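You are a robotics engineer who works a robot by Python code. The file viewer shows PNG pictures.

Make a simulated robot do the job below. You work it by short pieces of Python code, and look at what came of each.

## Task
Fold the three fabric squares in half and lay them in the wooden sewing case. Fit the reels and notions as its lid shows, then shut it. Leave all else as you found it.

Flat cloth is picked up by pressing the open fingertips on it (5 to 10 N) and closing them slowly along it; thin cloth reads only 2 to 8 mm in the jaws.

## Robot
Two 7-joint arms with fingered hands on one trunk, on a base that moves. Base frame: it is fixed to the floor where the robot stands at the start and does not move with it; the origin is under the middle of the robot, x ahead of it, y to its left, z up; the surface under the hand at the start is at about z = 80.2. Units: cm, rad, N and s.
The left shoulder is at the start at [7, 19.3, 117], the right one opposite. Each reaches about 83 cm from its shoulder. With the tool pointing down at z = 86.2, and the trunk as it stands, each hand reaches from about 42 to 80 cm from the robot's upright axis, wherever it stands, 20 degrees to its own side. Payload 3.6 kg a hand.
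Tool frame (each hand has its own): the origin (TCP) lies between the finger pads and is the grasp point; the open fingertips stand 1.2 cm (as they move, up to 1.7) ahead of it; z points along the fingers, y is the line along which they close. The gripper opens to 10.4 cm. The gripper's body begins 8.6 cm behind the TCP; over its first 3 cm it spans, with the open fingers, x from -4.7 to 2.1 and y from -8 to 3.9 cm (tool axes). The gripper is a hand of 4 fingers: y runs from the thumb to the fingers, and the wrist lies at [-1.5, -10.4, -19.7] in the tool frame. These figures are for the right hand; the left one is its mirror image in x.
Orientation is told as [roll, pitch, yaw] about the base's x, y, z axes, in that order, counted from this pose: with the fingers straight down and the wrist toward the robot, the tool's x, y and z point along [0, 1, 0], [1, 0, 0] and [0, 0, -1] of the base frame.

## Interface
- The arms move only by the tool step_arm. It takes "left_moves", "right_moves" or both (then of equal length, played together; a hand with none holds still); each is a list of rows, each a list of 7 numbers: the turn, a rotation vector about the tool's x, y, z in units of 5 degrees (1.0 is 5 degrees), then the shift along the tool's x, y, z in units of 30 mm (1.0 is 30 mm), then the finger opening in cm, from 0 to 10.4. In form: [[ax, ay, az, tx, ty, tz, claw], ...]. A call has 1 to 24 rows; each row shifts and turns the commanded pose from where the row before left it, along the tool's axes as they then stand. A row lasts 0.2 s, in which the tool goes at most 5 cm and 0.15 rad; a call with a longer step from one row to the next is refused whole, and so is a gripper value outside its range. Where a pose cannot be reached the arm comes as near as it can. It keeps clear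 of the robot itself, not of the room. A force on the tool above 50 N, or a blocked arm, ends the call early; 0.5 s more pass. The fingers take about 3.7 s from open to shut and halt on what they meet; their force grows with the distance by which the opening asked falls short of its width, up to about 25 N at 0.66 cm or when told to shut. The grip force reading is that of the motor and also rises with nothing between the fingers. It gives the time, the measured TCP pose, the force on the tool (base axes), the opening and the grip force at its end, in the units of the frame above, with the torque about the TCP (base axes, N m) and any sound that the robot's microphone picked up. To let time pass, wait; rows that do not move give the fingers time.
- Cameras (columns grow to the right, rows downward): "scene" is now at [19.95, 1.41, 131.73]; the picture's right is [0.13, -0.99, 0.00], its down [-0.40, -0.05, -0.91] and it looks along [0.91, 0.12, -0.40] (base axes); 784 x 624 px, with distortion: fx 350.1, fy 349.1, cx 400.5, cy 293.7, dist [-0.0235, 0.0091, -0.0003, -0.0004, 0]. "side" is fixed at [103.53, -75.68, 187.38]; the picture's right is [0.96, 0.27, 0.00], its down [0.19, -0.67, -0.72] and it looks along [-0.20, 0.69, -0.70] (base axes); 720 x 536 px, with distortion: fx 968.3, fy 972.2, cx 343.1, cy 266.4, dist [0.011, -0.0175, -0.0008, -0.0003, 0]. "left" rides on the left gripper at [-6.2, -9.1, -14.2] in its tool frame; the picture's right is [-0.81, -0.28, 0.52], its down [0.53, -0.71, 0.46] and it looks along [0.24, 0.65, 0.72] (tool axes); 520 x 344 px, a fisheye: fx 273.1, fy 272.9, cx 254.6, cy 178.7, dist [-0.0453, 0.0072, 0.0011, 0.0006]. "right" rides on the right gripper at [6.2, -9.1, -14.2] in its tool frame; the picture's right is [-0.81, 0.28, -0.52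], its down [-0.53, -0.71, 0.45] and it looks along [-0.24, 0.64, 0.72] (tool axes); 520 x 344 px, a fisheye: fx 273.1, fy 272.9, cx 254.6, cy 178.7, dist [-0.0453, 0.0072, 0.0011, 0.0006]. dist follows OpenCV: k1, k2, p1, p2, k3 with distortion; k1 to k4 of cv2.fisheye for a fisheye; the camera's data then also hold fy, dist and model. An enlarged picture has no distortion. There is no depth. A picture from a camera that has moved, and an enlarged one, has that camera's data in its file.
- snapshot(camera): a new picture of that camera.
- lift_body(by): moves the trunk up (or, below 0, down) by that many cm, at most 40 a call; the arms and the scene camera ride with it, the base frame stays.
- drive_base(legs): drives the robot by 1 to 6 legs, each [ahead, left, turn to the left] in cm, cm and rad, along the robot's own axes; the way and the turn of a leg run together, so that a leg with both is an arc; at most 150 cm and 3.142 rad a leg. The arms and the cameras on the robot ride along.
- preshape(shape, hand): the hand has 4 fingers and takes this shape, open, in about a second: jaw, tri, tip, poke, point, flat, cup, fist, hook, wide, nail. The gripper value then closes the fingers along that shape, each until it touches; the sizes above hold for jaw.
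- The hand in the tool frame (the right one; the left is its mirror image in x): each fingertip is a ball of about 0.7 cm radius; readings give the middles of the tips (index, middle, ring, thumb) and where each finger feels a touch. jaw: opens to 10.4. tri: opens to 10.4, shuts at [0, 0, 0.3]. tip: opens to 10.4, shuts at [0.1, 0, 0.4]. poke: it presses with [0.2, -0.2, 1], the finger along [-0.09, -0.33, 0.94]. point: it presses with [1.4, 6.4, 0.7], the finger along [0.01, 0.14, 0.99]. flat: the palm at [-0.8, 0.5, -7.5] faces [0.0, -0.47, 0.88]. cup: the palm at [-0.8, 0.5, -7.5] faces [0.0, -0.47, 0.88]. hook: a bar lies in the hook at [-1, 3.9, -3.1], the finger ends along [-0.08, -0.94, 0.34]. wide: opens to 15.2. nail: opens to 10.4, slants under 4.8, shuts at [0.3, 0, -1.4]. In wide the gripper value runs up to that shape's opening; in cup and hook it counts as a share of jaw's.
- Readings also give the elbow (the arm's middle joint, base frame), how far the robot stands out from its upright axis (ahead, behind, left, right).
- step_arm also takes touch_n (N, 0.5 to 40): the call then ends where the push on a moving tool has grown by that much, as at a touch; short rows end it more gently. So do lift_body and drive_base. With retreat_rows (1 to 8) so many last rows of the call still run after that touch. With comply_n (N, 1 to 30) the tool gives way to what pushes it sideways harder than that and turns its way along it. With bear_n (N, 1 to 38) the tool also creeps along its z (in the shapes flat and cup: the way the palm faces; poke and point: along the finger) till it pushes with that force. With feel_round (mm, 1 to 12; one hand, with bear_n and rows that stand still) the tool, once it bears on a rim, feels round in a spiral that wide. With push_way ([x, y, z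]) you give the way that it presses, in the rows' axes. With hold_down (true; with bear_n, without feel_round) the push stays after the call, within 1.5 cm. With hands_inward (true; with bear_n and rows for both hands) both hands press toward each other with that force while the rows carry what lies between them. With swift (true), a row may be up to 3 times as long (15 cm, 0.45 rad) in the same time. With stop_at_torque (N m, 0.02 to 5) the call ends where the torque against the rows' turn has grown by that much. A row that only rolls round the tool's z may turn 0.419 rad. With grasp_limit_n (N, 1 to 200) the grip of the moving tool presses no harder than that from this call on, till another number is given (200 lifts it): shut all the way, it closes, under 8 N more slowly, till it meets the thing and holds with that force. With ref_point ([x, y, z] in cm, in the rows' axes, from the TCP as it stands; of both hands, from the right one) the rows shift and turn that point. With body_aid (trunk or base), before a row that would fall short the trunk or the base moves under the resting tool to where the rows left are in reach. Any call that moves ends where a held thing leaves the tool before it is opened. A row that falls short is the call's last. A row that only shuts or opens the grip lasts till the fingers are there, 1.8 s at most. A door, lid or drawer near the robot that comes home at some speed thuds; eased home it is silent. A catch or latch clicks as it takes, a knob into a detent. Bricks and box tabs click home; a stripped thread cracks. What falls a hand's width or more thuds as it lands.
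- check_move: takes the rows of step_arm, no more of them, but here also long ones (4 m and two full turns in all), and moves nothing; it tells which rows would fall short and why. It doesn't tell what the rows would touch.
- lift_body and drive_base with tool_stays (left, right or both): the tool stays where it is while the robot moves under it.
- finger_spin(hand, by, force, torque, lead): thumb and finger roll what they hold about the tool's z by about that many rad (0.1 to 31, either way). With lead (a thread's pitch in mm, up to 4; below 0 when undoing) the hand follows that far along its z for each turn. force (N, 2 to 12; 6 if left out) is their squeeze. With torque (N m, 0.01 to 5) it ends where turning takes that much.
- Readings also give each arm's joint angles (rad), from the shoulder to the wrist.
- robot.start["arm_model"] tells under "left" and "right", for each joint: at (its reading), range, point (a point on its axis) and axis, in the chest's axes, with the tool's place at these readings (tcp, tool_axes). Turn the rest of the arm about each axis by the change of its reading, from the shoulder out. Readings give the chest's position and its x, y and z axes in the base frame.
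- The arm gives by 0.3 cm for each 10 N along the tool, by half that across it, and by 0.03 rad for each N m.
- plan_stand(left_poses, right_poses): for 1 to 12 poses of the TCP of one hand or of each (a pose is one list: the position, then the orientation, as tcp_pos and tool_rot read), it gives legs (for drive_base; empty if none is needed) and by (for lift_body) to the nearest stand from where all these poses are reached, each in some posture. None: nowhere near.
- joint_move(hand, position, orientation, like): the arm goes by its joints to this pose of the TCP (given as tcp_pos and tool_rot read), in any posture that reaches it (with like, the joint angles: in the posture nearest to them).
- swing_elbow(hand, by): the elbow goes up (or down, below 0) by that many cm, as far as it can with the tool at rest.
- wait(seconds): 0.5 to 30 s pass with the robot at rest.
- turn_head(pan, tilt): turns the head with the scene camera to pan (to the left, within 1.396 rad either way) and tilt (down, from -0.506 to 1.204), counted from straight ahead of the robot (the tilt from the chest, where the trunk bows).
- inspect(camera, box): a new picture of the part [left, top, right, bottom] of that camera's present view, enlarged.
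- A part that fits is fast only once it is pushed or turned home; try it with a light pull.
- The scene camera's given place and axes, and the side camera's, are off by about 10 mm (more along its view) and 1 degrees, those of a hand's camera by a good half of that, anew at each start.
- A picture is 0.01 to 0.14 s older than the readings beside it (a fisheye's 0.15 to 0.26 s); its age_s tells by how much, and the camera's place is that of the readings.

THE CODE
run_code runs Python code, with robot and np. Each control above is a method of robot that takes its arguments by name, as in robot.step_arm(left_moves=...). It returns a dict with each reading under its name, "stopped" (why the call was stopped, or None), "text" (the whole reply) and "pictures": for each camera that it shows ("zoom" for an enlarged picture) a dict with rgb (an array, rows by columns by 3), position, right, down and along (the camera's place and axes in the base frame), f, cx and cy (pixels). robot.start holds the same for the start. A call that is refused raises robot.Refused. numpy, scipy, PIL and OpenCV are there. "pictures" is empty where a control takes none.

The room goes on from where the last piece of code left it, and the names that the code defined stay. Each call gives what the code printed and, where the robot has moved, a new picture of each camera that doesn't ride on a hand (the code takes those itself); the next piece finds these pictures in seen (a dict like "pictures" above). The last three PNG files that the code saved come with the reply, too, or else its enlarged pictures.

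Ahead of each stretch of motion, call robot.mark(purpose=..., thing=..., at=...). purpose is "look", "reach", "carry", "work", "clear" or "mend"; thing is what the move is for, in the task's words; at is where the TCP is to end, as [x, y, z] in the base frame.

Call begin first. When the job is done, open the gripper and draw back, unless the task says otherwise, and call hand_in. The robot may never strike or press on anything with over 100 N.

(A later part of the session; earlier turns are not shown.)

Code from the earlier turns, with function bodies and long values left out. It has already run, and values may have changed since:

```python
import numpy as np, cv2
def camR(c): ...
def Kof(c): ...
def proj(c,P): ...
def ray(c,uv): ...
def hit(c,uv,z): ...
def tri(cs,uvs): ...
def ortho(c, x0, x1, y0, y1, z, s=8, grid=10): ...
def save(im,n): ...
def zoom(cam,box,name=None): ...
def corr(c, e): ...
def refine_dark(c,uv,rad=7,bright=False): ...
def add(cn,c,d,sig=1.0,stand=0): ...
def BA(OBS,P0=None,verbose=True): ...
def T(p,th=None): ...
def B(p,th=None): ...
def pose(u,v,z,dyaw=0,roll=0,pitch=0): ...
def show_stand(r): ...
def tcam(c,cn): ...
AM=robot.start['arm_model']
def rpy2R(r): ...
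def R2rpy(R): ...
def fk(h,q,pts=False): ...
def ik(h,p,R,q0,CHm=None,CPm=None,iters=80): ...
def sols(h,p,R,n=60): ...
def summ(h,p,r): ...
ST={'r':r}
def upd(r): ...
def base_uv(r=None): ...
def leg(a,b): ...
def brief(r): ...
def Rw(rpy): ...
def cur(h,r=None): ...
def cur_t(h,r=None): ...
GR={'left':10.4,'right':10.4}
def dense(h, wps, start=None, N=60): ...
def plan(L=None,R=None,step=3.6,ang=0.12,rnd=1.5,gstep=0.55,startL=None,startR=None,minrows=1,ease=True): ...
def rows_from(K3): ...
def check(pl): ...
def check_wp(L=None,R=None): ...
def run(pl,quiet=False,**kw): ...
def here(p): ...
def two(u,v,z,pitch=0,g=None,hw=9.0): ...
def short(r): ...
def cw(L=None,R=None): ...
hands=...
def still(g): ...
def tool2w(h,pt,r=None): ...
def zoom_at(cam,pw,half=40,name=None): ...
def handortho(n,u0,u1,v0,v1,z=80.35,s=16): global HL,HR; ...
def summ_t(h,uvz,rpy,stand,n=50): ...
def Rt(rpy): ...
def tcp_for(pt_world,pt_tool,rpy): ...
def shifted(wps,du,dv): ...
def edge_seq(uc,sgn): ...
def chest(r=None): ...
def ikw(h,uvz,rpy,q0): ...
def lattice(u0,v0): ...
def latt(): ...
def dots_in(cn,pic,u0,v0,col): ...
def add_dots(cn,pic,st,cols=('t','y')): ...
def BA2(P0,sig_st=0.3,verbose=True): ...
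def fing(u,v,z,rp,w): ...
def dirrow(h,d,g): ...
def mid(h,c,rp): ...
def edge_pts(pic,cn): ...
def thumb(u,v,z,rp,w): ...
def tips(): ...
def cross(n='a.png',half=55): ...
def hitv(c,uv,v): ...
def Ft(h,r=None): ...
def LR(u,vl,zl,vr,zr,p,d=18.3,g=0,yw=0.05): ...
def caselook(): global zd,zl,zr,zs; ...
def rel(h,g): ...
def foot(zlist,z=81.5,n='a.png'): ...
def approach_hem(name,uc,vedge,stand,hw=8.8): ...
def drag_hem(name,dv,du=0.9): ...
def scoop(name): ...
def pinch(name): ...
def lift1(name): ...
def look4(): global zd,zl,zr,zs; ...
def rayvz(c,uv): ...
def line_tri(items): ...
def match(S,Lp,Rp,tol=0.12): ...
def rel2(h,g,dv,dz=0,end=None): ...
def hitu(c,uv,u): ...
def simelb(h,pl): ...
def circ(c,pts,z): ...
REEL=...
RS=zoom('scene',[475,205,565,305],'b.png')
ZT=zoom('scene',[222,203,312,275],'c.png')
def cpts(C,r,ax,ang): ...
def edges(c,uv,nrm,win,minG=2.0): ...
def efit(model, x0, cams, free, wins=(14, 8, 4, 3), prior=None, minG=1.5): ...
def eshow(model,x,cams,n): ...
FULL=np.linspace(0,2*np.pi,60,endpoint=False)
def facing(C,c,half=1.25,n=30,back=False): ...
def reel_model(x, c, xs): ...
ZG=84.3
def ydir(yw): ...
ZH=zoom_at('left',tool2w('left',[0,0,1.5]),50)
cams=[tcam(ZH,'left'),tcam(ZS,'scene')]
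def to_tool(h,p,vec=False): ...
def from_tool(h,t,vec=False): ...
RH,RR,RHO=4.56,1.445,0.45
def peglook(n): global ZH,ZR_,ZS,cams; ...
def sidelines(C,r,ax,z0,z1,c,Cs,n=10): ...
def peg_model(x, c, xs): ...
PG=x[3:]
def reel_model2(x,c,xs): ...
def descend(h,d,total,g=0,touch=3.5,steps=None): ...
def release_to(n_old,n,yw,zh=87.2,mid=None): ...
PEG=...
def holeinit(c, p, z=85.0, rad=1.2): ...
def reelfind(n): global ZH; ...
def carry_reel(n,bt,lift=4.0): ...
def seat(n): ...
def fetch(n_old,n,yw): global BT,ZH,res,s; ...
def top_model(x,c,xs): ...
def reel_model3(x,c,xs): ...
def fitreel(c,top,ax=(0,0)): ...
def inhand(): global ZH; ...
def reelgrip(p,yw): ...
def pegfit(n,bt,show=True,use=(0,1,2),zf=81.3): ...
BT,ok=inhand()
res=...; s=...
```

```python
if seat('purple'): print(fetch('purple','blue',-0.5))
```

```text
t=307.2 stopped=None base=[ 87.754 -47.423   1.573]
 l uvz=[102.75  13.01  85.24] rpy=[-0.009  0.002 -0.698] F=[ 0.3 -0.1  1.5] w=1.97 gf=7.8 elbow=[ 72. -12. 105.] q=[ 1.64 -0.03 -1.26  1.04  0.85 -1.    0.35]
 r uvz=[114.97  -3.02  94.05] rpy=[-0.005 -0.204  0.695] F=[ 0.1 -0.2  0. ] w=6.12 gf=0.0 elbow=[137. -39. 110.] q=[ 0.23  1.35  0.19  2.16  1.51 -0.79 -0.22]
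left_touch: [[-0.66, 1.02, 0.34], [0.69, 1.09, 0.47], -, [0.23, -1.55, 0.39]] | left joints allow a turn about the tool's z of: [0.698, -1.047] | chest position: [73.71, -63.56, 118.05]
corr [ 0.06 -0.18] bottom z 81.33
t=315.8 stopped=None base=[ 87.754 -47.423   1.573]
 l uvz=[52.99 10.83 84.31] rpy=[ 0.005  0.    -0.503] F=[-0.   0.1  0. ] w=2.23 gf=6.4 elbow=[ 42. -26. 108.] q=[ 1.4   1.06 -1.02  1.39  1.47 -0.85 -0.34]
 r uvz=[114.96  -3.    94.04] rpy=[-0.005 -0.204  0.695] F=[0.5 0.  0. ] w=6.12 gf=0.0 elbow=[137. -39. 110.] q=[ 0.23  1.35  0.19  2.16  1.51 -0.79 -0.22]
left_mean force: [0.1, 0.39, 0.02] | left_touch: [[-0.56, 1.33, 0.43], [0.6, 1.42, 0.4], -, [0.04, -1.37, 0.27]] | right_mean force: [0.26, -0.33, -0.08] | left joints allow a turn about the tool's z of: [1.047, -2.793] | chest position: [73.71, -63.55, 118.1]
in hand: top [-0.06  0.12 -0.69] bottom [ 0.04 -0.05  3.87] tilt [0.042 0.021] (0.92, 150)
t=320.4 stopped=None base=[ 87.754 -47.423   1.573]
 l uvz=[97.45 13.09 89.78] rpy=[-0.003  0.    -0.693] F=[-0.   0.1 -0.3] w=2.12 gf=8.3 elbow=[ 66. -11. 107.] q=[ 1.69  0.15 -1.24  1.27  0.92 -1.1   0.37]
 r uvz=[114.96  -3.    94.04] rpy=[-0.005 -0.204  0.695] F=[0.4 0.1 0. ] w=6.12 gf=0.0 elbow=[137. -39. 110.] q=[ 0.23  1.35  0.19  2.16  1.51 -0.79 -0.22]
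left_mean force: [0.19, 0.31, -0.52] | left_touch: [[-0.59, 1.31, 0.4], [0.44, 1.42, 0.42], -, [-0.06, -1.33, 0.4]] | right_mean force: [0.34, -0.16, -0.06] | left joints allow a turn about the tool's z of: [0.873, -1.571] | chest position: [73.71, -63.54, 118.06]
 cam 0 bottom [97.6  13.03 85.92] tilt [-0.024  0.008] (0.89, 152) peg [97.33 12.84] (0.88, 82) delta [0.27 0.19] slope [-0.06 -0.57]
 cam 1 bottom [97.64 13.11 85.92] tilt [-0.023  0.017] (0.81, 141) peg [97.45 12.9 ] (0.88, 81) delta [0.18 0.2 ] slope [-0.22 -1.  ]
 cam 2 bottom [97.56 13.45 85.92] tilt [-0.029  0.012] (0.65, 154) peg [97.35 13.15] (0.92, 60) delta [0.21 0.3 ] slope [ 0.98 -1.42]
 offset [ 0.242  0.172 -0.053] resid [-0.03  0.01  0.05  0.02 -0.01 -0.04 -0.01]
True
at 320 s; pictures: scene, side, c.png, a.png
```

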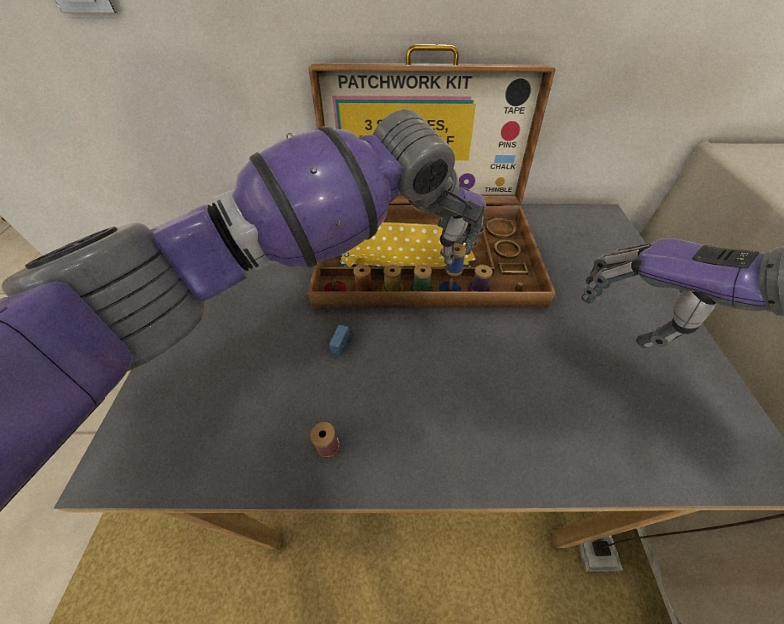

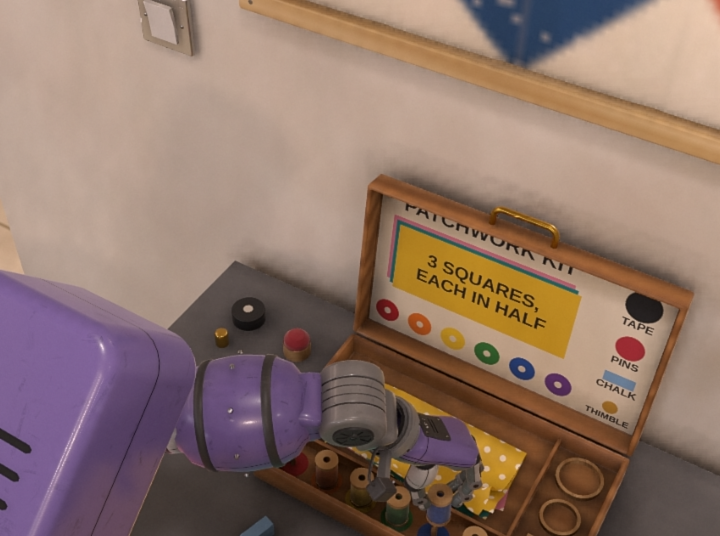

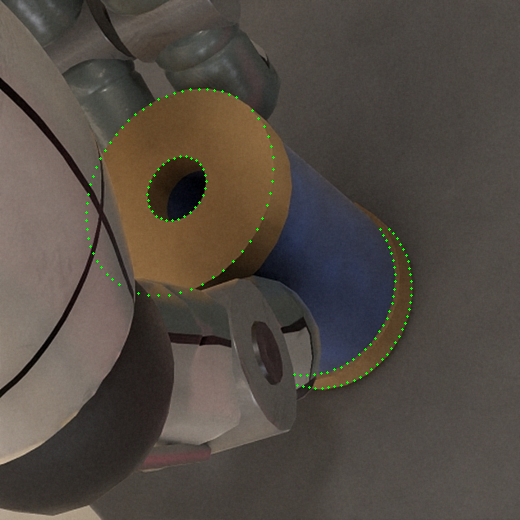

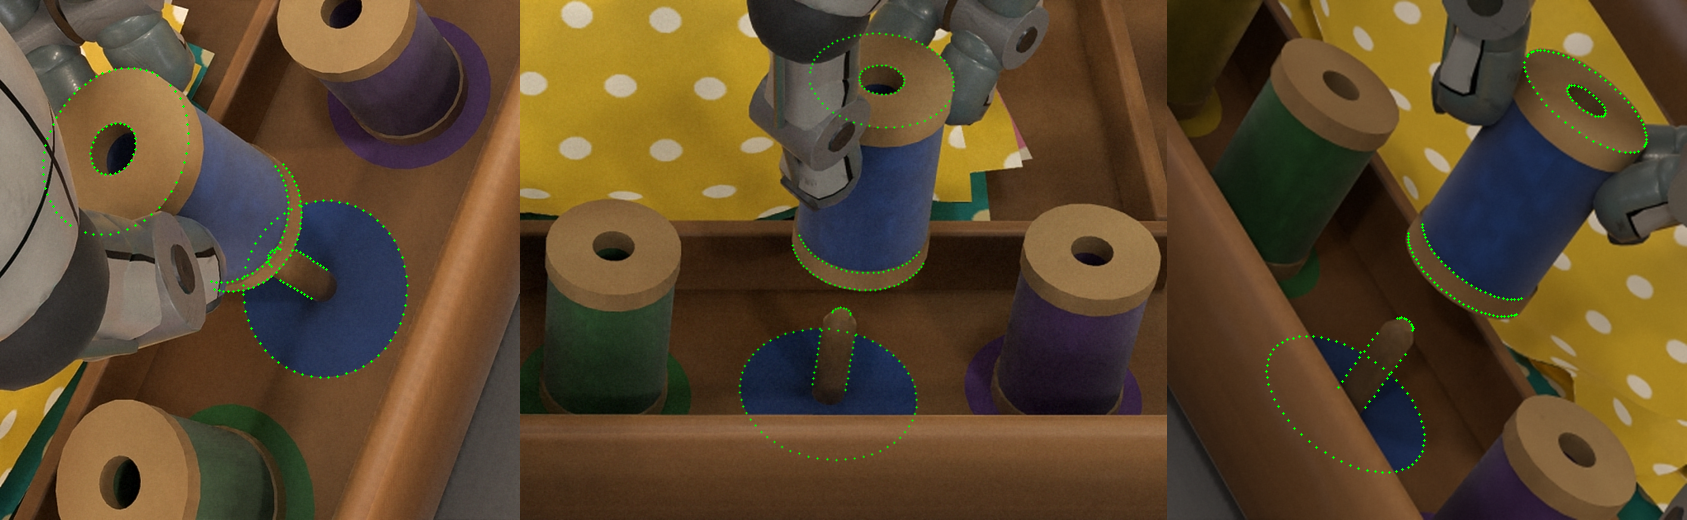

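```python
if seat('blue'): print(fetch('blue','red',-1.35))
```

```text
t=322.8 stopped=None base=[ 87.754 -47.423   1.573]
 l uvz=[97.29 12.91 85.19] rpy=[-0.003  0.    -0.693] F=[0.1 0.3 0.5] w=2.12 gf=7.8 elbow=[ 67. -12. 104.] q=[ 1.61  0.14 -1.26  1.23  0.87 -1.02  0.36]
 r uvz=[114.96  -3.    94.04] rpy=[-0.005 -0.204  0.695] F=[ 0.3 -0.   0. ] w=6.12 gf=0.1 elbow=[137. -39. 110.] q=[ 0.23  1.35  0.19  2.16  1.51 -0.79 -0.22]
left_touch: [[-0.57, 1.29, 0.25], [0.49, 1.49, 0.41], -, [-0.05, -1.2, 0.36]] | left joints allow a turn about the tool's z of: [0.873, -1.571] | chest position: [73.71, -63.54, 118.06]
corr [-0.21 -0.2 ] bottom z 81.32
t=330.6 stopped=None base=[ 87.754 -47.423   1.573]
 l uvz=[ 79.22 -13.87  84.31] rpy=[-0.     0.002 -1.351] F=[0.5 0.1 0.1] w=2.15 gf=5.6 elbow=[ 43. -27. 106.] q=[ 1.32  1.05 -1.26  2.33  1.18 -0.92 -0.16]
 r uvz=[114.96  -3.    94.04] rpy=[-0.005 -0.204  0.695] F=[0.4 0.1 0.2] w=6.12 gf=0.1 elbow=[137. -39. 110.] q=[ 0.23  1.35  0.19  2.16  1.51 -0.79 -0.22]
left_mean force: [0.32, 0.06, 0.05] | left_touch: [[-0.62, 1.33, 0.39], [0.65, 1.28, 0.39], -, [-0.06, -1.37, 0.3]] | right_mean force: [0.33, -0.11, 0.01] | left joints allow a turn about the tool's z of: [3.665, -0.524] | chest position: [73.71, -63.54, 118.03]
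in hand: top [-0.14 -0.05 -0.69] bottom [-0.12 -0.12  3.87] tilt [0.018 0.001] (0.87, 142)
t=333.9 stopped=None base=[ 87.754 -47.423   1.573]
 l uvz=[77.01 13.   89.9 ] rpy=[-0.     0.002 -0.7  ] F=[ 0.6  0.2 -0.4] w=2.12 gf=8.6 elbow=[ 51. -16. 107.] q=[ 1.62  0.67 -1.15  1.54  1.18 -1.05  0.08]
 r uvz=[114.96  -3.    94.04] rpy=[-0.005 -0.204  0.695] F=[0.2 0.1 0.1] w=6.12 gf=0.1 elbow=[137. -39. 110.] q=[ 0.23  1.35  0.2   2.16  1.51 -0.8  -0.22]
left_mean force: [0.33, 0.29, -0.57] | left_touch: [[-0.78, 1.35, 0.42], [0.69, 1.24, 0.45], -, [-0.08, -1.39, 0.26]] | right_mean force: [0.33, 0.01, -0.04] | left joints allow a turn about the tool's z of: [1.222, -2.618] | chest position: [73.71, -63.52, 117.94]
 cam 0 bottom [77.01 12.87 86.03] tilt [0.017 0.006] (0.88, 153) peg [76.97 12.79] (0.92, 78) delta [0.05 0.07] slope [-0.06 -0.57]
 cam 1 bottom [77.07 12.95 86.03] tilt [0.016 0.014] (0.88, 155) peg [77.07 12.83] (0.9, 83) delta [-0.    0.12] slope [ 0.27 -1.  ]
 cam 2 bottom [76.57 13.34 86.03] tilt [0.017 0.004] (0.78, 156) peg [76.72 13.11] (0.74, 72) delta [-0.14  0.23] slope [ 1.99 -1.42]
 offset [ 0.041  0.032 -0.1  ] resid [ 0.    0.02  0.01  0.01 -0.01 -0.04 -0.03]
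True
at 334 s; pictures: scene, side, c.png, a.png
```

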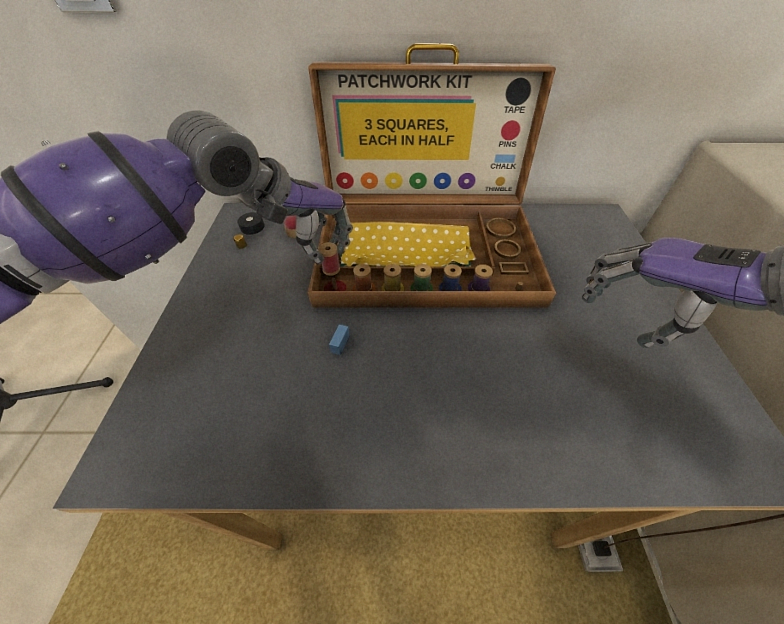

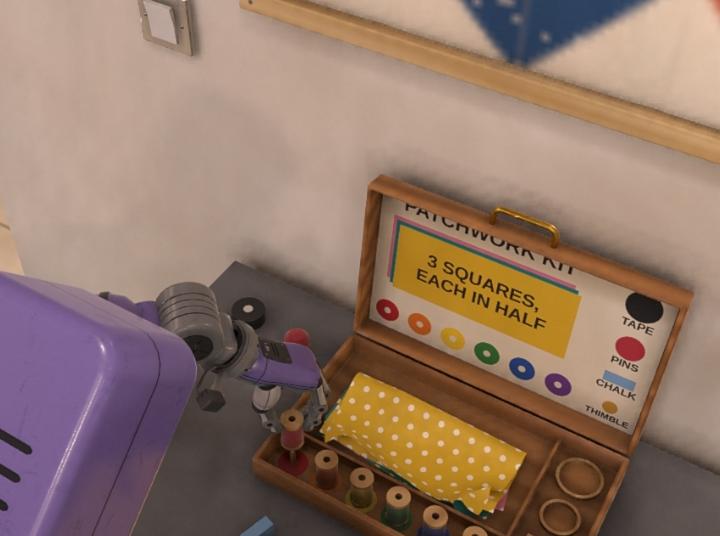

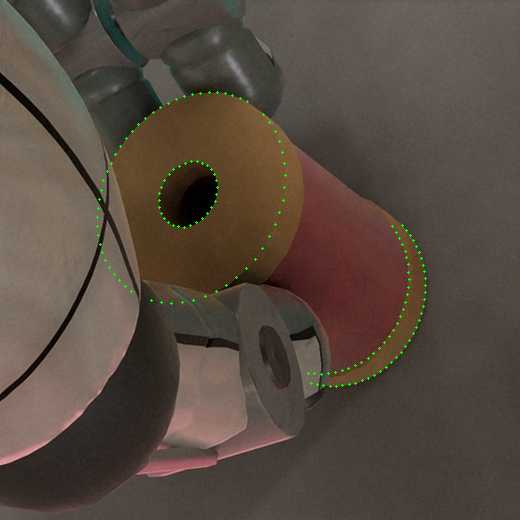

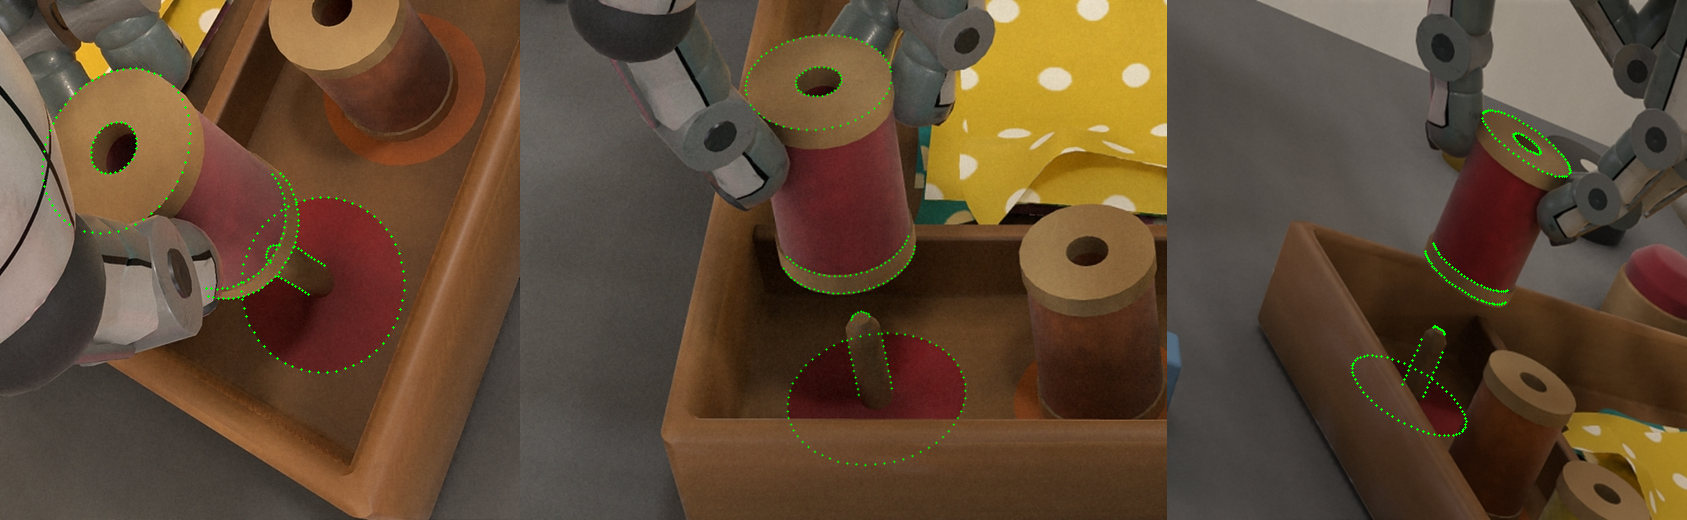

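```python
print(seat('red'))
c=tcam(RS,'scene')
def ring_model(x,c,xs): return [cpts(x[:3],x[3],[0,0,1],FULL),cpts(x[:3],x[4],[0,0,1],FULL)]
RD=zoom('side',[520,436,640,536]); d=tcam(RD,'side')
for nm,x0 in(('tape',[109.55,29.9,81.85,2.575,3.03]),('pin',[109.55,23.25,81.85,2.1,2.52])):
    for cc in([c],[d],[c,d]):
        x,q=efit(ring_model,x0,cc,[0,1,3,4] if len(cc)==1 else [0,1,2,3,4],wins=(7,4,3)); print(nm,np.round(x,3),q)
print('frame out',np.round(hit(c,[(257,363),(423,363),(442,423),(268,424)],81.8),2)); print('frame in',np.round(hit(c,[(271,371),(414,371),(427,415),(281,415)],81.8),2)); print('frame foot',np.round(hit(c,[(269,439),(438,439)],81.3),2))
print('post',circ(c,[(377,495),(391,484),(407,495),(392,506)],82.7),circ(c,[(362,528),(372,541),(385,543),(398,538),(403,528)],81.3))
c=tcam(ZT,'scene')
print('pin base',circ(c,[(560,280),(590,302),(640,309),(690,299),(728,258)],80.45))
for zt in(82.3,82.5,82.7): print('pin cup top',zt,circ(c,[(543,200),(560,227),(610,237),(670,226),(712,185)],zt))
print('tape',circ(c,[(165,248),(200,272),(250,277),(330,258),(373,205)],80.45),hit(c,[(242,145)],82.45),hit(c,[(242,145)],82.55))
```

```text
t=336.6 stopped=None base=[ 87.754 -47.423   1.573]
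 l uvz=[77.01 12.92 85.18] rpy=[ 0.     0.    -0.702] F=[0.1 0.3 1.1] w=2.15 gf=8.1 elbow=[ 51. -17. 105.] q=[ 1.56  0.65 -1.19  1.49  1.14 -0.95  0.06]
 r uvz=[114.97  -3.01  94.04] rpy=[-0.005 -0.204  0.695] F=[ 0.4 -0.1 -0.1] w=6.12 gf=0.0 elbow=[137. -39. 110.] q=[ 0.23  1.35  0.19  2.16  1.51 -0.79 -0.22]
left_touch: [[-0.72, 1.27, 0.33], [0.69, 1.23, 0.41], -, [-0.11, -1.43, 0.22]] | left joints allow a turn about the tool's z of: [1.222, -2.618] | chest position: [73.71, -63.54, 118.01]
corr [-0.04 -0.1 ] bottom z 81.31
True
tape [109.643  29.961  81.85    2.603   3.019] (1.0, 120)
tape [109.494  29.83   81.85    2.604   3.019] (1.0, 120)
tape [109.52   29.646  82.103   2.595   3.01 ] (1.0, 240)
pin [109.67   23.346  81.85    2.107   2.52 ] (1.0, 120)
pin [109.508  23.217  81.85    2.106   2.521] (1.0, 120)
pin [109.536  23.03   82.133   2.099   2.511] (1.0, 240)
frame out [[107.21  19.19  81.8 ]
 [112.23  19.22  81.8 ]
 [112.2   16.68  81.8 ]
 [107.06  16.61  81.8 ]]
frame in [[107.57  18.85  81.8 ]
 [111.88  18.87  81.8 ]
 [111.83  17.01  81.8 ]
 [107.51  16.99  81.8 ]]
frame foot [[107.17  16.49  81.3 ]
 [112.18  16.51  81.3 ]]
post (array([109.64,  12.95]), np.float64(0.85), np.float64(0.0)) (array([109.72,  12.97]), np.float64(1.16), np.float64(0.04))
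pin base (array([66.62, 29.68]), np.float64(4.12), np.float64(0.08))
pin cup top 82.3 (array([66.53, 30.05]), np.float64(4.04), np.float64(0.04))
pin cup top 82.5 (array([66.63, 29.79]), np.float64(4.02), np.float64(0.04))
pin cup top 82.7 (array([66.73, 29.53]), np.float64(4.0), np.float64(0.04))
tape (array([57.01, 31.27]), np.float64(5.06), np.float64(0.08)) [[56.94286727 31.35248334 82.45      ]] [[57.01260078 31.21961698 82.55      ]]
at 337 s; pictures: scene, side, 661_zoom.png
```

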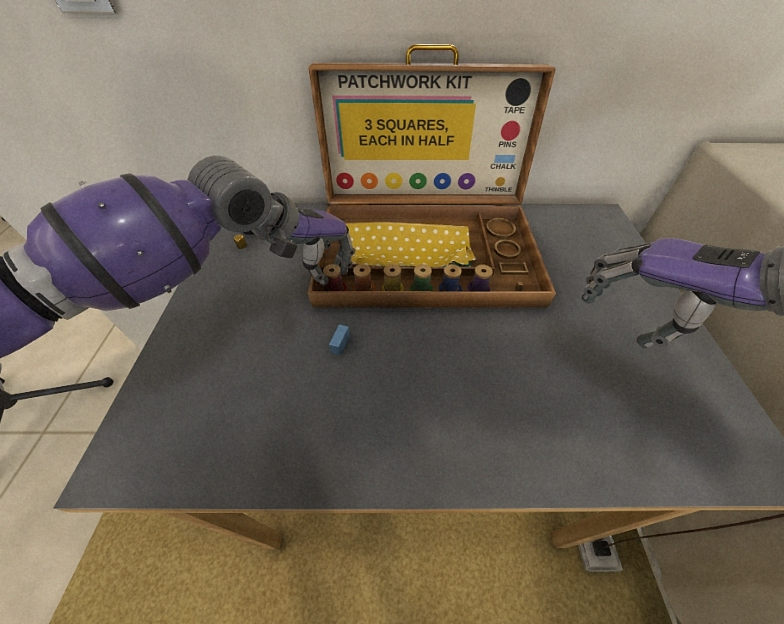

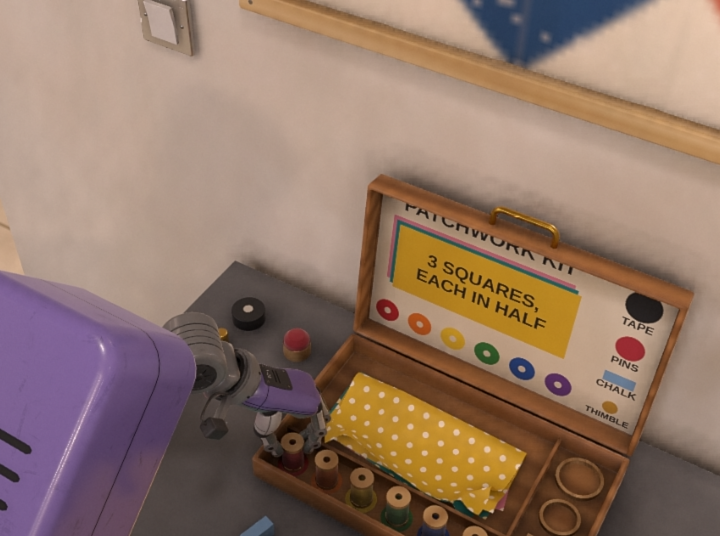

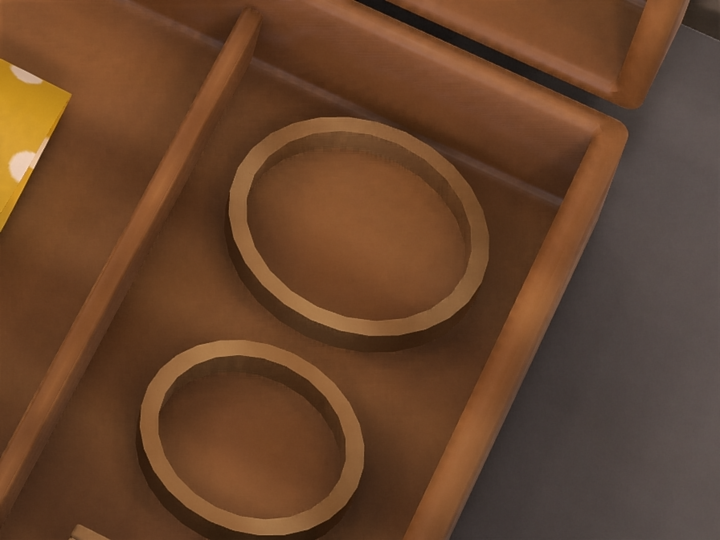

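```python
def pose(uvz,rp):
    return [float(x) for x in np.r_[B(uvz),R2rpy(Rw(rp))]]
print(pose(*cur_t('left')),ST['r']['left_tcp_pos'],ST['r']['left_tool_rot'])
def standof(r):
    if r.get('legs') is None: return r['text']
    b=base_uv().copy()
    for a,l,t in r['legs']:
        V=np.eye(2) if abs(t)<1e-6 else np.array([[np.sin(t),-(1-np.cos(t))],[1-np.cos(t),np.sin(t)]])/t
        d=V@[a,l]; b[:2]+=np.array([[np.cos(b[2]),-np.sin(b[2])],[np.sin(b[2]),np.cos(b[2])]])@d; b[2]+=t
    return np.round(b,2),r.get('by')
TP={'tape':((57,31.25,82.1),(0,0,0)),'pin':((66.6,29.7,82),(0,0,-0.2)),'thim':((56.45,25.2,82),(0,0,0)),'tapeR':((109.55,29.85,83),(0,0,-0.92)),'pinR':((109.55,23.2,83),(0,0,-0.5)),'thimR':((109.6,12.95,83),(0,0,-0.9))}
for k in(['tape'],['pin'],['thim'],['tapeR'],['pinR'],['thimR'],['tape','tapeR'],['pin','pinR'],['thim','thimR'],list(TP)):
    r=robot.plan_stand(left_poses=[pose(*TP[a]) for a in k]); print(k,standof(r))
print(r['text'])
```

```text
[77.72999999999999, -7.449999999999999, 85.18, 0.0, 0.0, 0.607] [77.73, -7.45, 85.18] [0.0, 0.0, 0.607]
['tape'] (array([ 87.72, -32.42,   1.57]), -10.0)
['pin'] (array([ 87.72, -32.42,   1.57]), 0.0)
['thim'] (array([ 87.74, -39.92,   1.57]), -10.0)
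['tapeR'] (array([102.71, -24.89,   1.57]), 0.0)
['pinR'] (array([102.72, -32.39,   1.57]), 0.0)
['thimR'] (array([ 95.24, -39.91,   1.57]), -10.0)
['tape', 'tapeR'] (array([ 95.21, -24.91,   1.57]), -10.0)
['pin', 'pinR'] (array([ 95.22, -32.41,   1.57]), -10.0)
['thim', 'thimR'] (array([ 87.72, -32.42,   1.57]), 0.0)
['tape', 'pin', 'thim', 'tapeR', 'pinR', 'thimR'] (array([ 95.21, -24.91,   1.57]), -10.0)
legs: [[22.5, -7.5, 0.0]]
by: -10.0
at 337 s; pictures: scene, side
```

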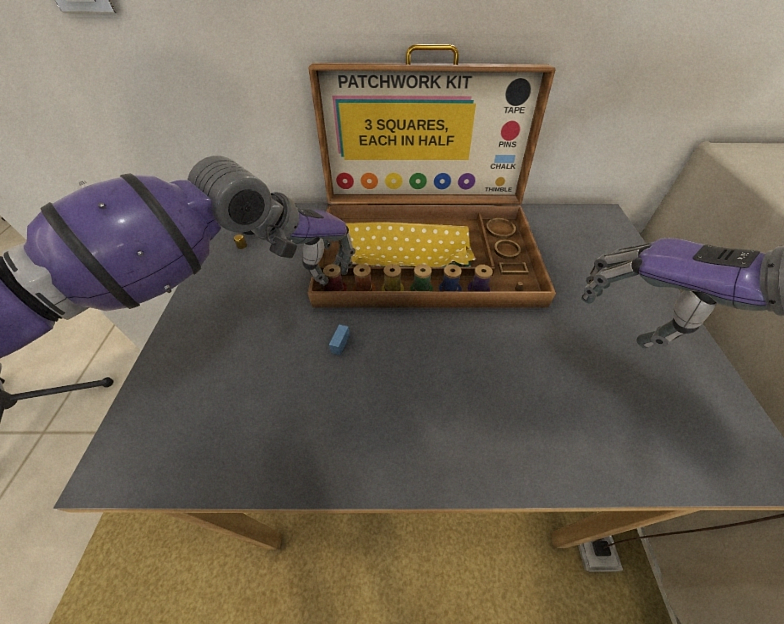

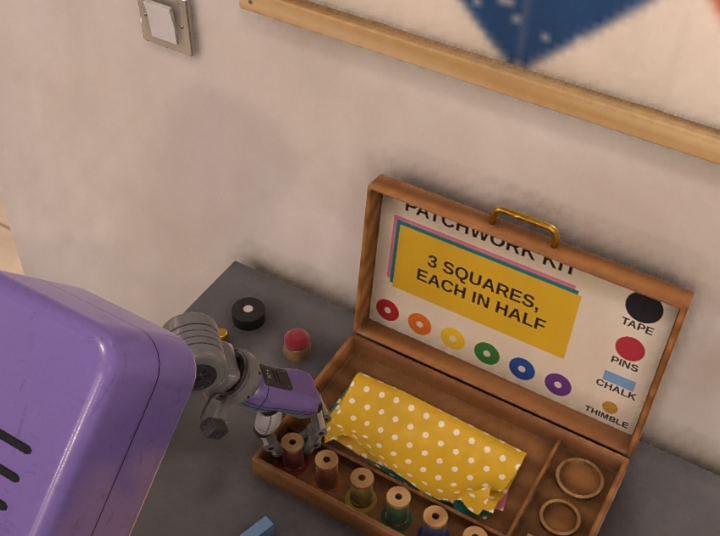

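```python
for h in('left',):
    print(np.round(AM[h]['range'],2).tolist()); print(np.round(AM[h]['point'],1).tolist()); print(AM[h]['tcp'])
print([l for l in robot.start['text'].split('\n') if 'chest' in l or 'trunk' in l or 'stands' in l])
def relpose(uvz,rp,stand):
    b=base_uv(); dth=b[2]-stand[2]; c,s_=np.cos(dth),np.sin(dth)
    d=np.array(uvz[:2])-stand[:2]; return np.r_[b[:2]+[c*d[0]-s_*d[1],s_*d[0]+c*d[1]],uvz[2]],(rp[0],rp[1],rp[2]+dth)
def reach(h,uvz,rp,stand,dz=0):
    p,r_=relpose(uvz,rp,np.array(stand)); p=p+[0,0,-dz]
    q,e1,e2,el=ikw(h,p,r_,np.array([1.4,0.3,-0.7,1.2,0.8,-1.2,0.0])); return round(e1+30*e2,1),round(q[3],2)
for st in[(100,-44,1.571),(105,-44,1.571),(110,-44,1.571),(100,-41,1.571),(105,-41,1.571),(105,-38,1.571),(100,-44,1.2),(105,-44,1.2),(100,-44,0.9),(105,-44,0.9),(100,-41,1.2),(105,-41,1.2)]:
    print(st,[reach('left',*TP['tapeR'],st,dz) for dz in(0,-8)],reach('left',*TP['pinR'],st))
for st in[(70,-44,1.571),(75,-44,1.571),(80,-44,1.571),(75,-41,1.571),(85,-41,1.571),(70,-44,1.2),(80,-44,1.2)]:
    print(st,[reach('left',*TP[k],st) for k in('tape','pin','thim')])
```

```text
[[-1.15, 2.97], [-0.4, 2.57], [-2.57, 2.57], [0.03, 2.51], [-2.86, 2.86], [-2.01, 2.01], [-3.0, 3.0]]
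[[2.0, 12.5, 0.0], [2.0, 19.3, 0.0], [11.2, 21.2, -0.3], [32.7, 25.3, 2.0], [35.5, 24.2, 11.1], [35.4, 20.8, 30.4], [40.4, 20.8, 28.1]]
[53.87, 19.27, 17.95]
['trunk travel left (down, up): [-40.3, 13.3]', 'stands out: [69.0, 26.0, 31.0, 46.0]', 'chest position: [5.23, 0.0, 117.94]', 'chest axes: [[0.883, 0.0, -0.4694], [0.0, 1.0, 0.0], [0.4694, 0.0, 0.883]]']
(100, -44, 1.571) [(np.float64(7.3), np.float64(0.38)), (np.float64(5.9), np.float64(0.39))] (np.float64(0.0), np.float64(0.7))
(105, -44, 1.571) [(np.float64(5.9), np.float64(0.4)), (np.float64(4.4), np.float64(0.41))] (np.float64(0.0), np.float64(0.89))
(110, -44, 1.571) [(np.float64(4.8), np.float64(0.41)), (np.float64(3.4), np.float64(0.42))] (np.float64(0.0), np.float64(1.01))
(100, -41, 1.571) [(np.float64(4.3), np.float64(0.41)), (np.float64(2.6), np.float64(0.33))] (np.float64(0.0), np.float64(0.98))
(105, -41, 1.571) [(np.float64(2.6), np.float64(0.31)), (np.float64(0.9), np.float64(0.27))] (np.float64(0.0), np.float64(1.12))
(105, -38, 1.571) [(np.float64(0.0), np.float64(0.52)), (np.float64(0.0), np.float64(0.73))] (np.float64(0.0), np.float64(1.31))
(100, -44, 1.2) [(np.float64(0.0), np.float64(0.56)), (np.float64(0.0), np.float64(0.76))] (np.float64(0.0), np.float64(1.31))
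(105, -44, 1.2) [(np.float64(0.0), np.float64(0.73)), (np.float64(0.0), np.float64(0.89))] (np.float64(0.0), np.float64(1.41))
(100, -44, 0.9) [(np.float64(0.0), np.float64(1.08)), (np.float64(0.0), np.float64(1.2))] (np.float64(0.0), np.float64(1.6))
(105, -44, 0.9) [(np.float64(0.0), np.float64(1.14)), (np.float64(0.0), np.float64(1.25))] (np.float64(0.0), np.float64(1.67))
(100, -41, 1.2) [(np.float64(0.0), np.float64(0.91)), (np.float64(0.0), np.float64(1.04))] (np.float64(0.0), np.float64(1.47))
(105, -41, 1.2) [(np.float64(0.0), np.float64(1.01)), (np.float64(0.0), np.float64(1.13))] (np.float64(0.0), np.float64(1.56))
(70, -44, 1.571) [(np.float64(0.0), np.float64(0.35)), (np.float64(0.0), np.float64(0.29)), (np.float64(0.0), np.float64(1.1))]
(75, -44, 1.571) [(np.float64(0.0), np.float64(0.42)), (np.float64(0.0), np.float64(0.54)), (np.float64(0.0), np.float64(1.11))]
(80, -44, 1.571) [(np.float64(0.0), np.float64(0.34)), (np.float64(0.0), np.float64(0.61)), (np.float64(0.0), np.float64(1.09))]
(75, -41, 1.571) [(np.float64(0.0), np.float64(0.86)), (np.float64(0.0), np.float64(0.9)), (np.float64(0.0), np.float64(1.3))]
(85, -41, 1.571) [(np.float64(0.0), np.float64(0.76)), (np.float64(0.0), np.float64(0.94)), (np.float64(0.0), np.float64(1.23))]
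(70, -44, 1.2) [(np.float64(0.0), np.float64(1.15)), (np.float64(0.0), np.float64(1.16)), (np.float64(0.0), np.float64(1.5))]
(80, -44, 1.2) [(np.float64(0.0), np.float64(1.09)), (np.float64(0.0), np.float64(1.21)), (np.float64(0.0), np.float64(1.45))]
at 337 s; pictures: none, as the robot has not moved
```

```python
TP['chalk']=((79.2,1.6,82.3),(0,0,-1.86)); TP['chalkR']=((109.6,17.9,83),(0,0,0)); TP['tapeH']=((109.55,29.85,88),(0,0,-0.92))
for st in[(88,-47,0.9),(88,-47,0.75),(93,-47,0.9),(93,-47,0.75),(97,-47,0.8),(93,-45,0.85),(97,-45,0.85),(93,-47,0.6)]:
    print(st,' '.join('%s:%.1f/%.2f'%(k,*reach('left',*TP[k],st)) for k in TP))
```

```text
(88, -47, 0.9) tape:0.0/0.87 pin:0.0/1.15 thim:0.0/1.26 tapeR:0.6/0.19 pinR:0.0/1.16 thimR:0.0/1.59 chalk:0.0/1.91 chalkR:0.0/1.36 tapeH:0.0/0.45
(88, -47, 0.75) tape:0.0/0.88 pin:0.0/1.19 thim:0.0/1.26 tapeR:0.0/0.68 pinR:0.0/1.32 thimR:0.0/1.71 chalk:0.0/1.94 chalkR:0.0/1.51 tapeH:0.0/0.81
(93, -47, 0.9) tape:0.0/0.61 pin:0.0/1.03 thim:0.0/1.10 tapeR:0.0/0.60 pinR:0.0/1.31 thimR:0.0/1.70 chalk:0.0/1.86 chalkR:0.0/1.52 tapeH:0.0/0.75
(93, -47, 0.75) tape:0.0/0.60 pin:0.0/1.05 thim:0.0/1.08 tapeR:0.0/0.87 pinR:0.0/1.45 thimR:0.0/1.81 chalk:0.0/1.87 chalkR:0.0/1.66 tapeH:0.0/0.96
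(97, -47, 0.8) tape:0.8/0.19 pin:0.0/0.91 thim:0.0/0.90 tapeR:0.0/0.90 pinR:0.0/1.49 thimR:0.0/1.84 chalk:0.0/1.80 chalkR:0.0/1.71 tapeH:0.0/0.99
(93, -45, 0.85) tape:0.0/0.83 pin:0.0/1.18 thim:0.0/1.21 tapeR:0.0/0.91 pinR:0.0/1.46 thimR:0.0/1.82 chalk:0.0/1.94 chalkR:0.0/1.65 tapeH:0.0/1.01
(97, -45, 0.85) tape:0.0/0.56 pin:0.0/1.06 thim:0.0/1.05 tapeR:0.0/1.01 pinR:0.0/1.54 thimR:0.0/1.89 chalk:0.0/1.87 chalkR:0.0/1.75 tapeH:0.0/1.10
(93, -47, 0.6) tape:0.0/0.47 pin:0.0/1.02 thim:0.0/1.01 tapeR:0.0/1.02 pinR:0.0/1.55 thimR:0.0/1.90 chalk:0.0/1.86 chalkR:0.0/1.77 tapeH:0.0/1.10
at 337 s; pictures: none, as the robot has not moved
```

```python
p,rp=cur_t('left')
robot.mark(purpose='clear',thing='red reel',at=list(B(p+[0,0,3])))
r=upd(robot.step_arm(left_moves=[still(3.4)])); GR['left']=3.4
robot.mark(purpose='reach',thing='tape',at=list(B([57,31.25,82.0])))
W=[(p+[0,0,2.6],None,3.6),(p+[-2.5,1,4.6],(0,0,-0.62),4.2),((63,19,91),(0,0,-0.15),6.0)]
r=run(plan(W,None,step=3.0,rnd=0.7))
if not r['stopped']:
    r=upd(robot.drive_base(legs=[leg(base_uv(),np.array([90.5,-46.4,0.76]))],tool_stays='both')); brief(r); print([l for l in r['text'].split('\n') if 'stands' in l])
    r=upd(robot.turn_head(pan=0.8,tilt=0.85)); print(r['stopped'])
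```

```text
t=340.1 stopped=None base=[ 87.754 -47.423   1.573]
 l uvz=[63.   19.   90.96] rpy=[-0.005  0.004 -0.148] F=[ 0.5  0.1 -0.1] w=5.89 gf=0.1 elbow=[ 49. -18. 109.] q=[ 1.66  0.76 -1.11  1.34  1.02 -1.07  0.39]
 r uvz=[114.96  -3.    94.04] rpy=[-0.005 -0.204  0.695] F=[ 0.2  0.1 -0.1] w=6.12 gf=0.1 elbow=[137. -39. 110.] q=[ 0.23  1.35  0.19  2.16  1.51 -0.79 -0.22]
left joints allow a turn about the tool's z of: [1.047, -1.745] | chest position: [73.71, -63.54, 118.04]
t=347.5 stopped=None base=[ 90.413 -46.411   0.744]
 l uvz=[64.46 19.49 90.96] rpy=[-0.003 -0.002 -0.173] F=[ 0.2 -0.1 -0.4] w=5.89 gf=0.2 elbow=[ 56. -14. 127.] q=[ 1.32  2.13 -1.53  1.73  1.61 -0.31  0.41]
 r uvz=[115.92  -3.67  94.02] rpy=[-0.004 -0.201  0.672] F=[ 0.7 -0.   0.1] w=6.12 gf=0.0 elbow=[130. -40. 100.] q=[ 1.43  0.16 -0.91  1.6   1.23 -1.25 -0.42]
chest position: [79.9, -65.98, 118.08]
['stands out: [53.0, 26.0, 72.0, 29.0]']
None
at 349 s; pictures: scene, side
```

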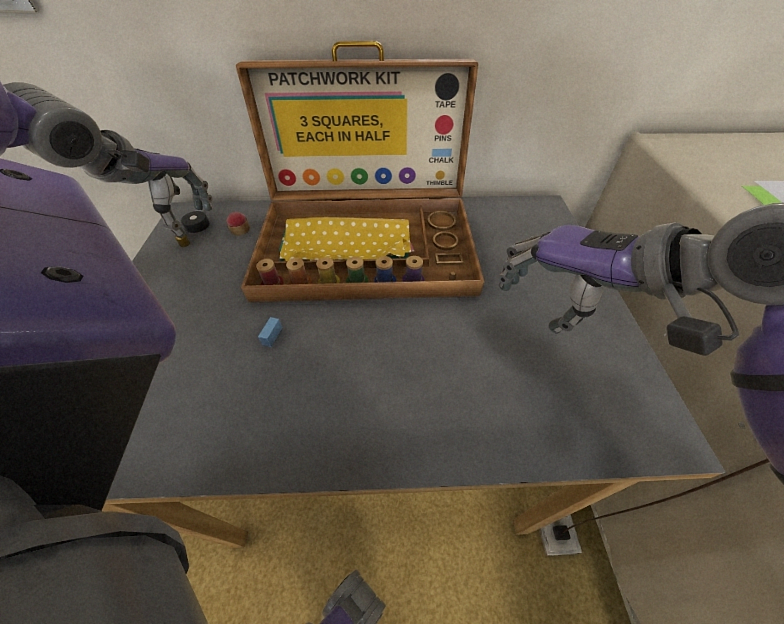

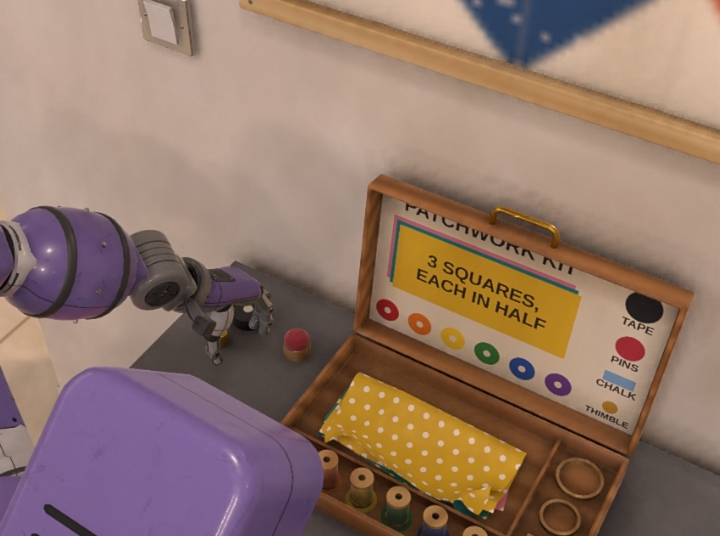

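```python
TAPE=np.array([57.02,31.22])
for yw in(0.45,0.3):
    L=[(np.r_[TAPE,86],(0,0,yw),6.2),(np.r_[TAPE,82],(0,0,yw),6.2),(np.r_[TAPE,88],(0,0,yw),0),((70,24,92),(0,0,0),0),((90,24,92),(0,0,-0.5),0),((109.5,28,88),(0,0,-0.92),0),((109.55,29.85,86),(0,0,-0.92),0),((109.55,29.85,83),(0,0,-0.92),0)]
    R=[((128,-20,94),(0,-0.2,0.1),6.1)]*len(L)
    cw(L,R)
hands('a.png')
```

```text
every row is in reach
    every row is in reach
at 349 s; pictures: scene, side, a.png
```

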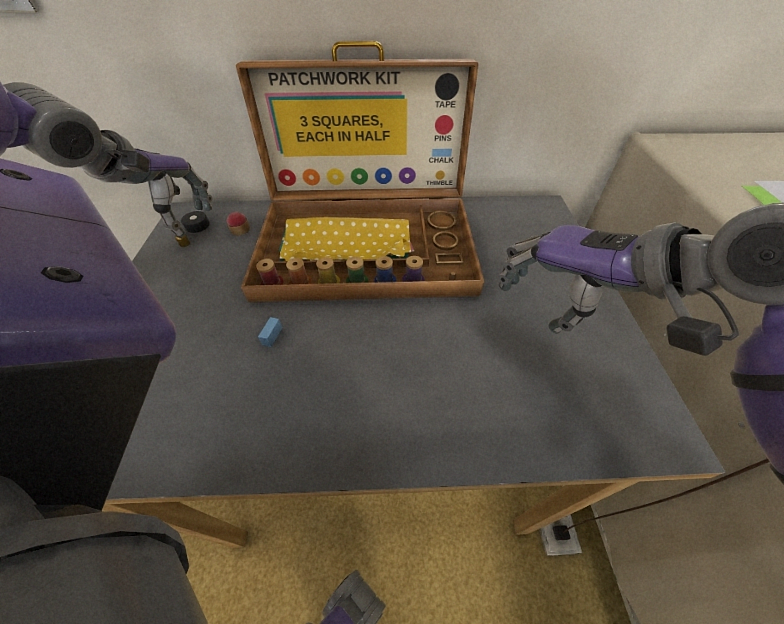

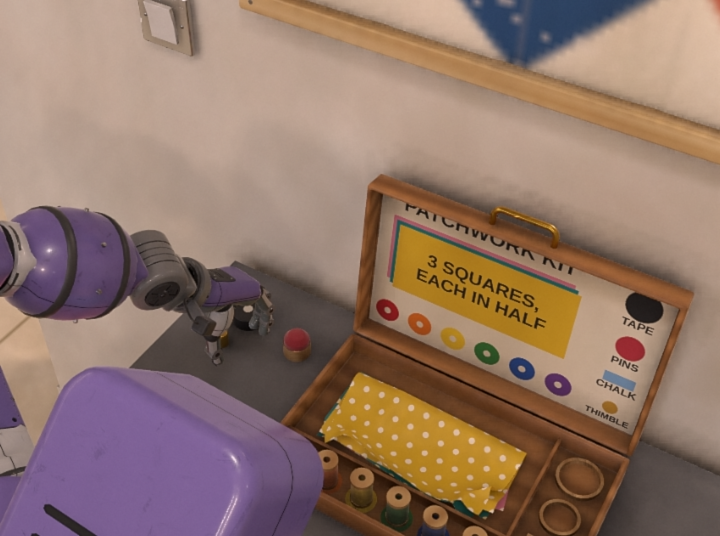

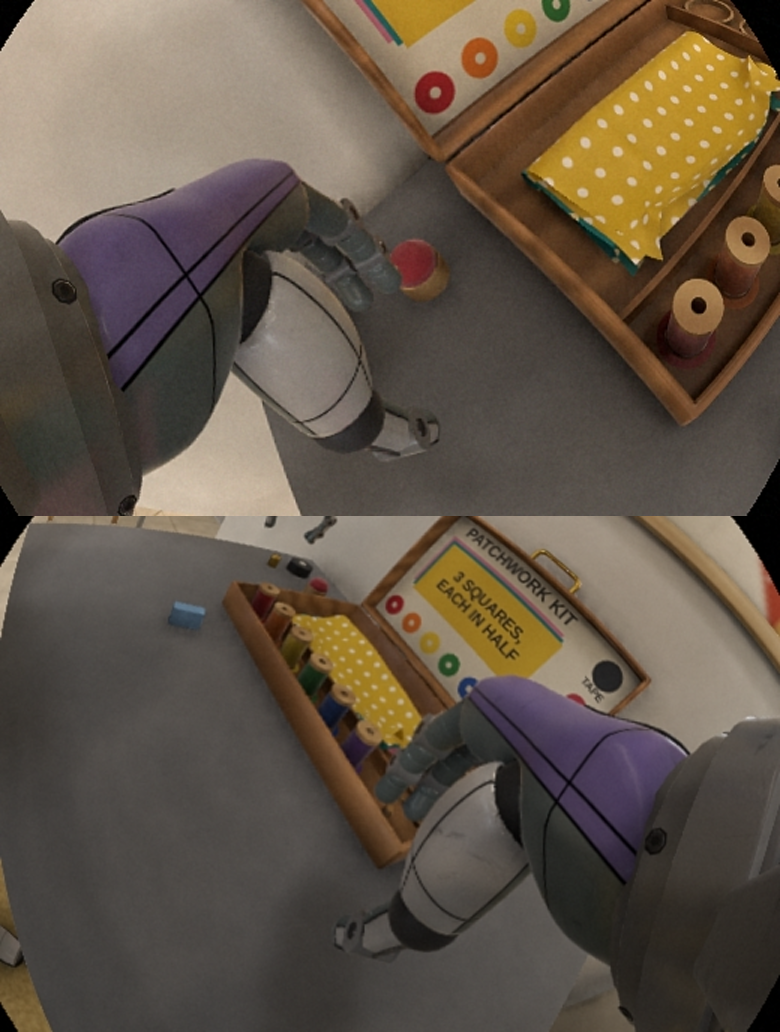

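```python
YT=0.42
L=[((58,29,89),(0,0,0.33),6.3),(np.r_[TAPE,85.0],(0,0,YT),6.3)]
R=[((124,-9,94),(0,-0.2,0.25),6.1),((127,-11,94),(0,-0.2,0.1),6.1)]
pl=plan(L,R,step=2.8,rnd=1.2); pl[0]['left']+=[still(6.3)]*2; pl[0]['right']+=[still(6.1)]*2
r=run(pl); print(r['left_fingertips'])
ZH=zoom_at('left',B(np.r_[TAPE,81.5]),60); ZS=zoom_at('scene',B(np.r_[TAPE,81.5]),25); ZD=zoom_at('side',B(np.r_[TAPE,81.5]),40)
save(np.hstack([ZH['rgb'],cv2.resize(ZS['rgb'],(647,520))]),'a.png'); hands('b.png')
```

```text
t=351.2 stopped=None base=[ 90.413 -46.411   0.744]
 l uvz=[57.   31.19 85.02] rpy=[0.    0.    0.417] F=[ 0.5  0.  -0.1] w=6.23 gf=0.0 elbow=[ 61.  -5. 118.] q=[ 1.19  1.69 -1.41  1.03  1.49 -0.52  0.89]
 r uvz=[126.99 -11.03  93.98] rpy=[ 0.    -0.204  0.1  ] F=[ 0.  -0.4 -0.1] w=6.12 gf=0.1 elbow=[133. -51.  98.] q=[ 1.26  0.47 -0.76  1.97  0.9  -1.25  0.1 ]
left_mean force: [0.2, 0.09, -0.44] | right_mean force: [-0.1, -0.3, -0.04] | left joints allow a turn about the tool's z of: [0.0, -1.047] | right joints allow a turn about the tool's z of: [1.222, -3.142] | chest position: [79.9, -65.97, 118.08]
[[-0.93, 3.81, 0.35], [0.84, 3.82, 0.41], [2.58, -0.67, -5.46], [0.03, -3.91, 0.25]]
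at 351 s; pictures: scene, side, a.png, b.png
```

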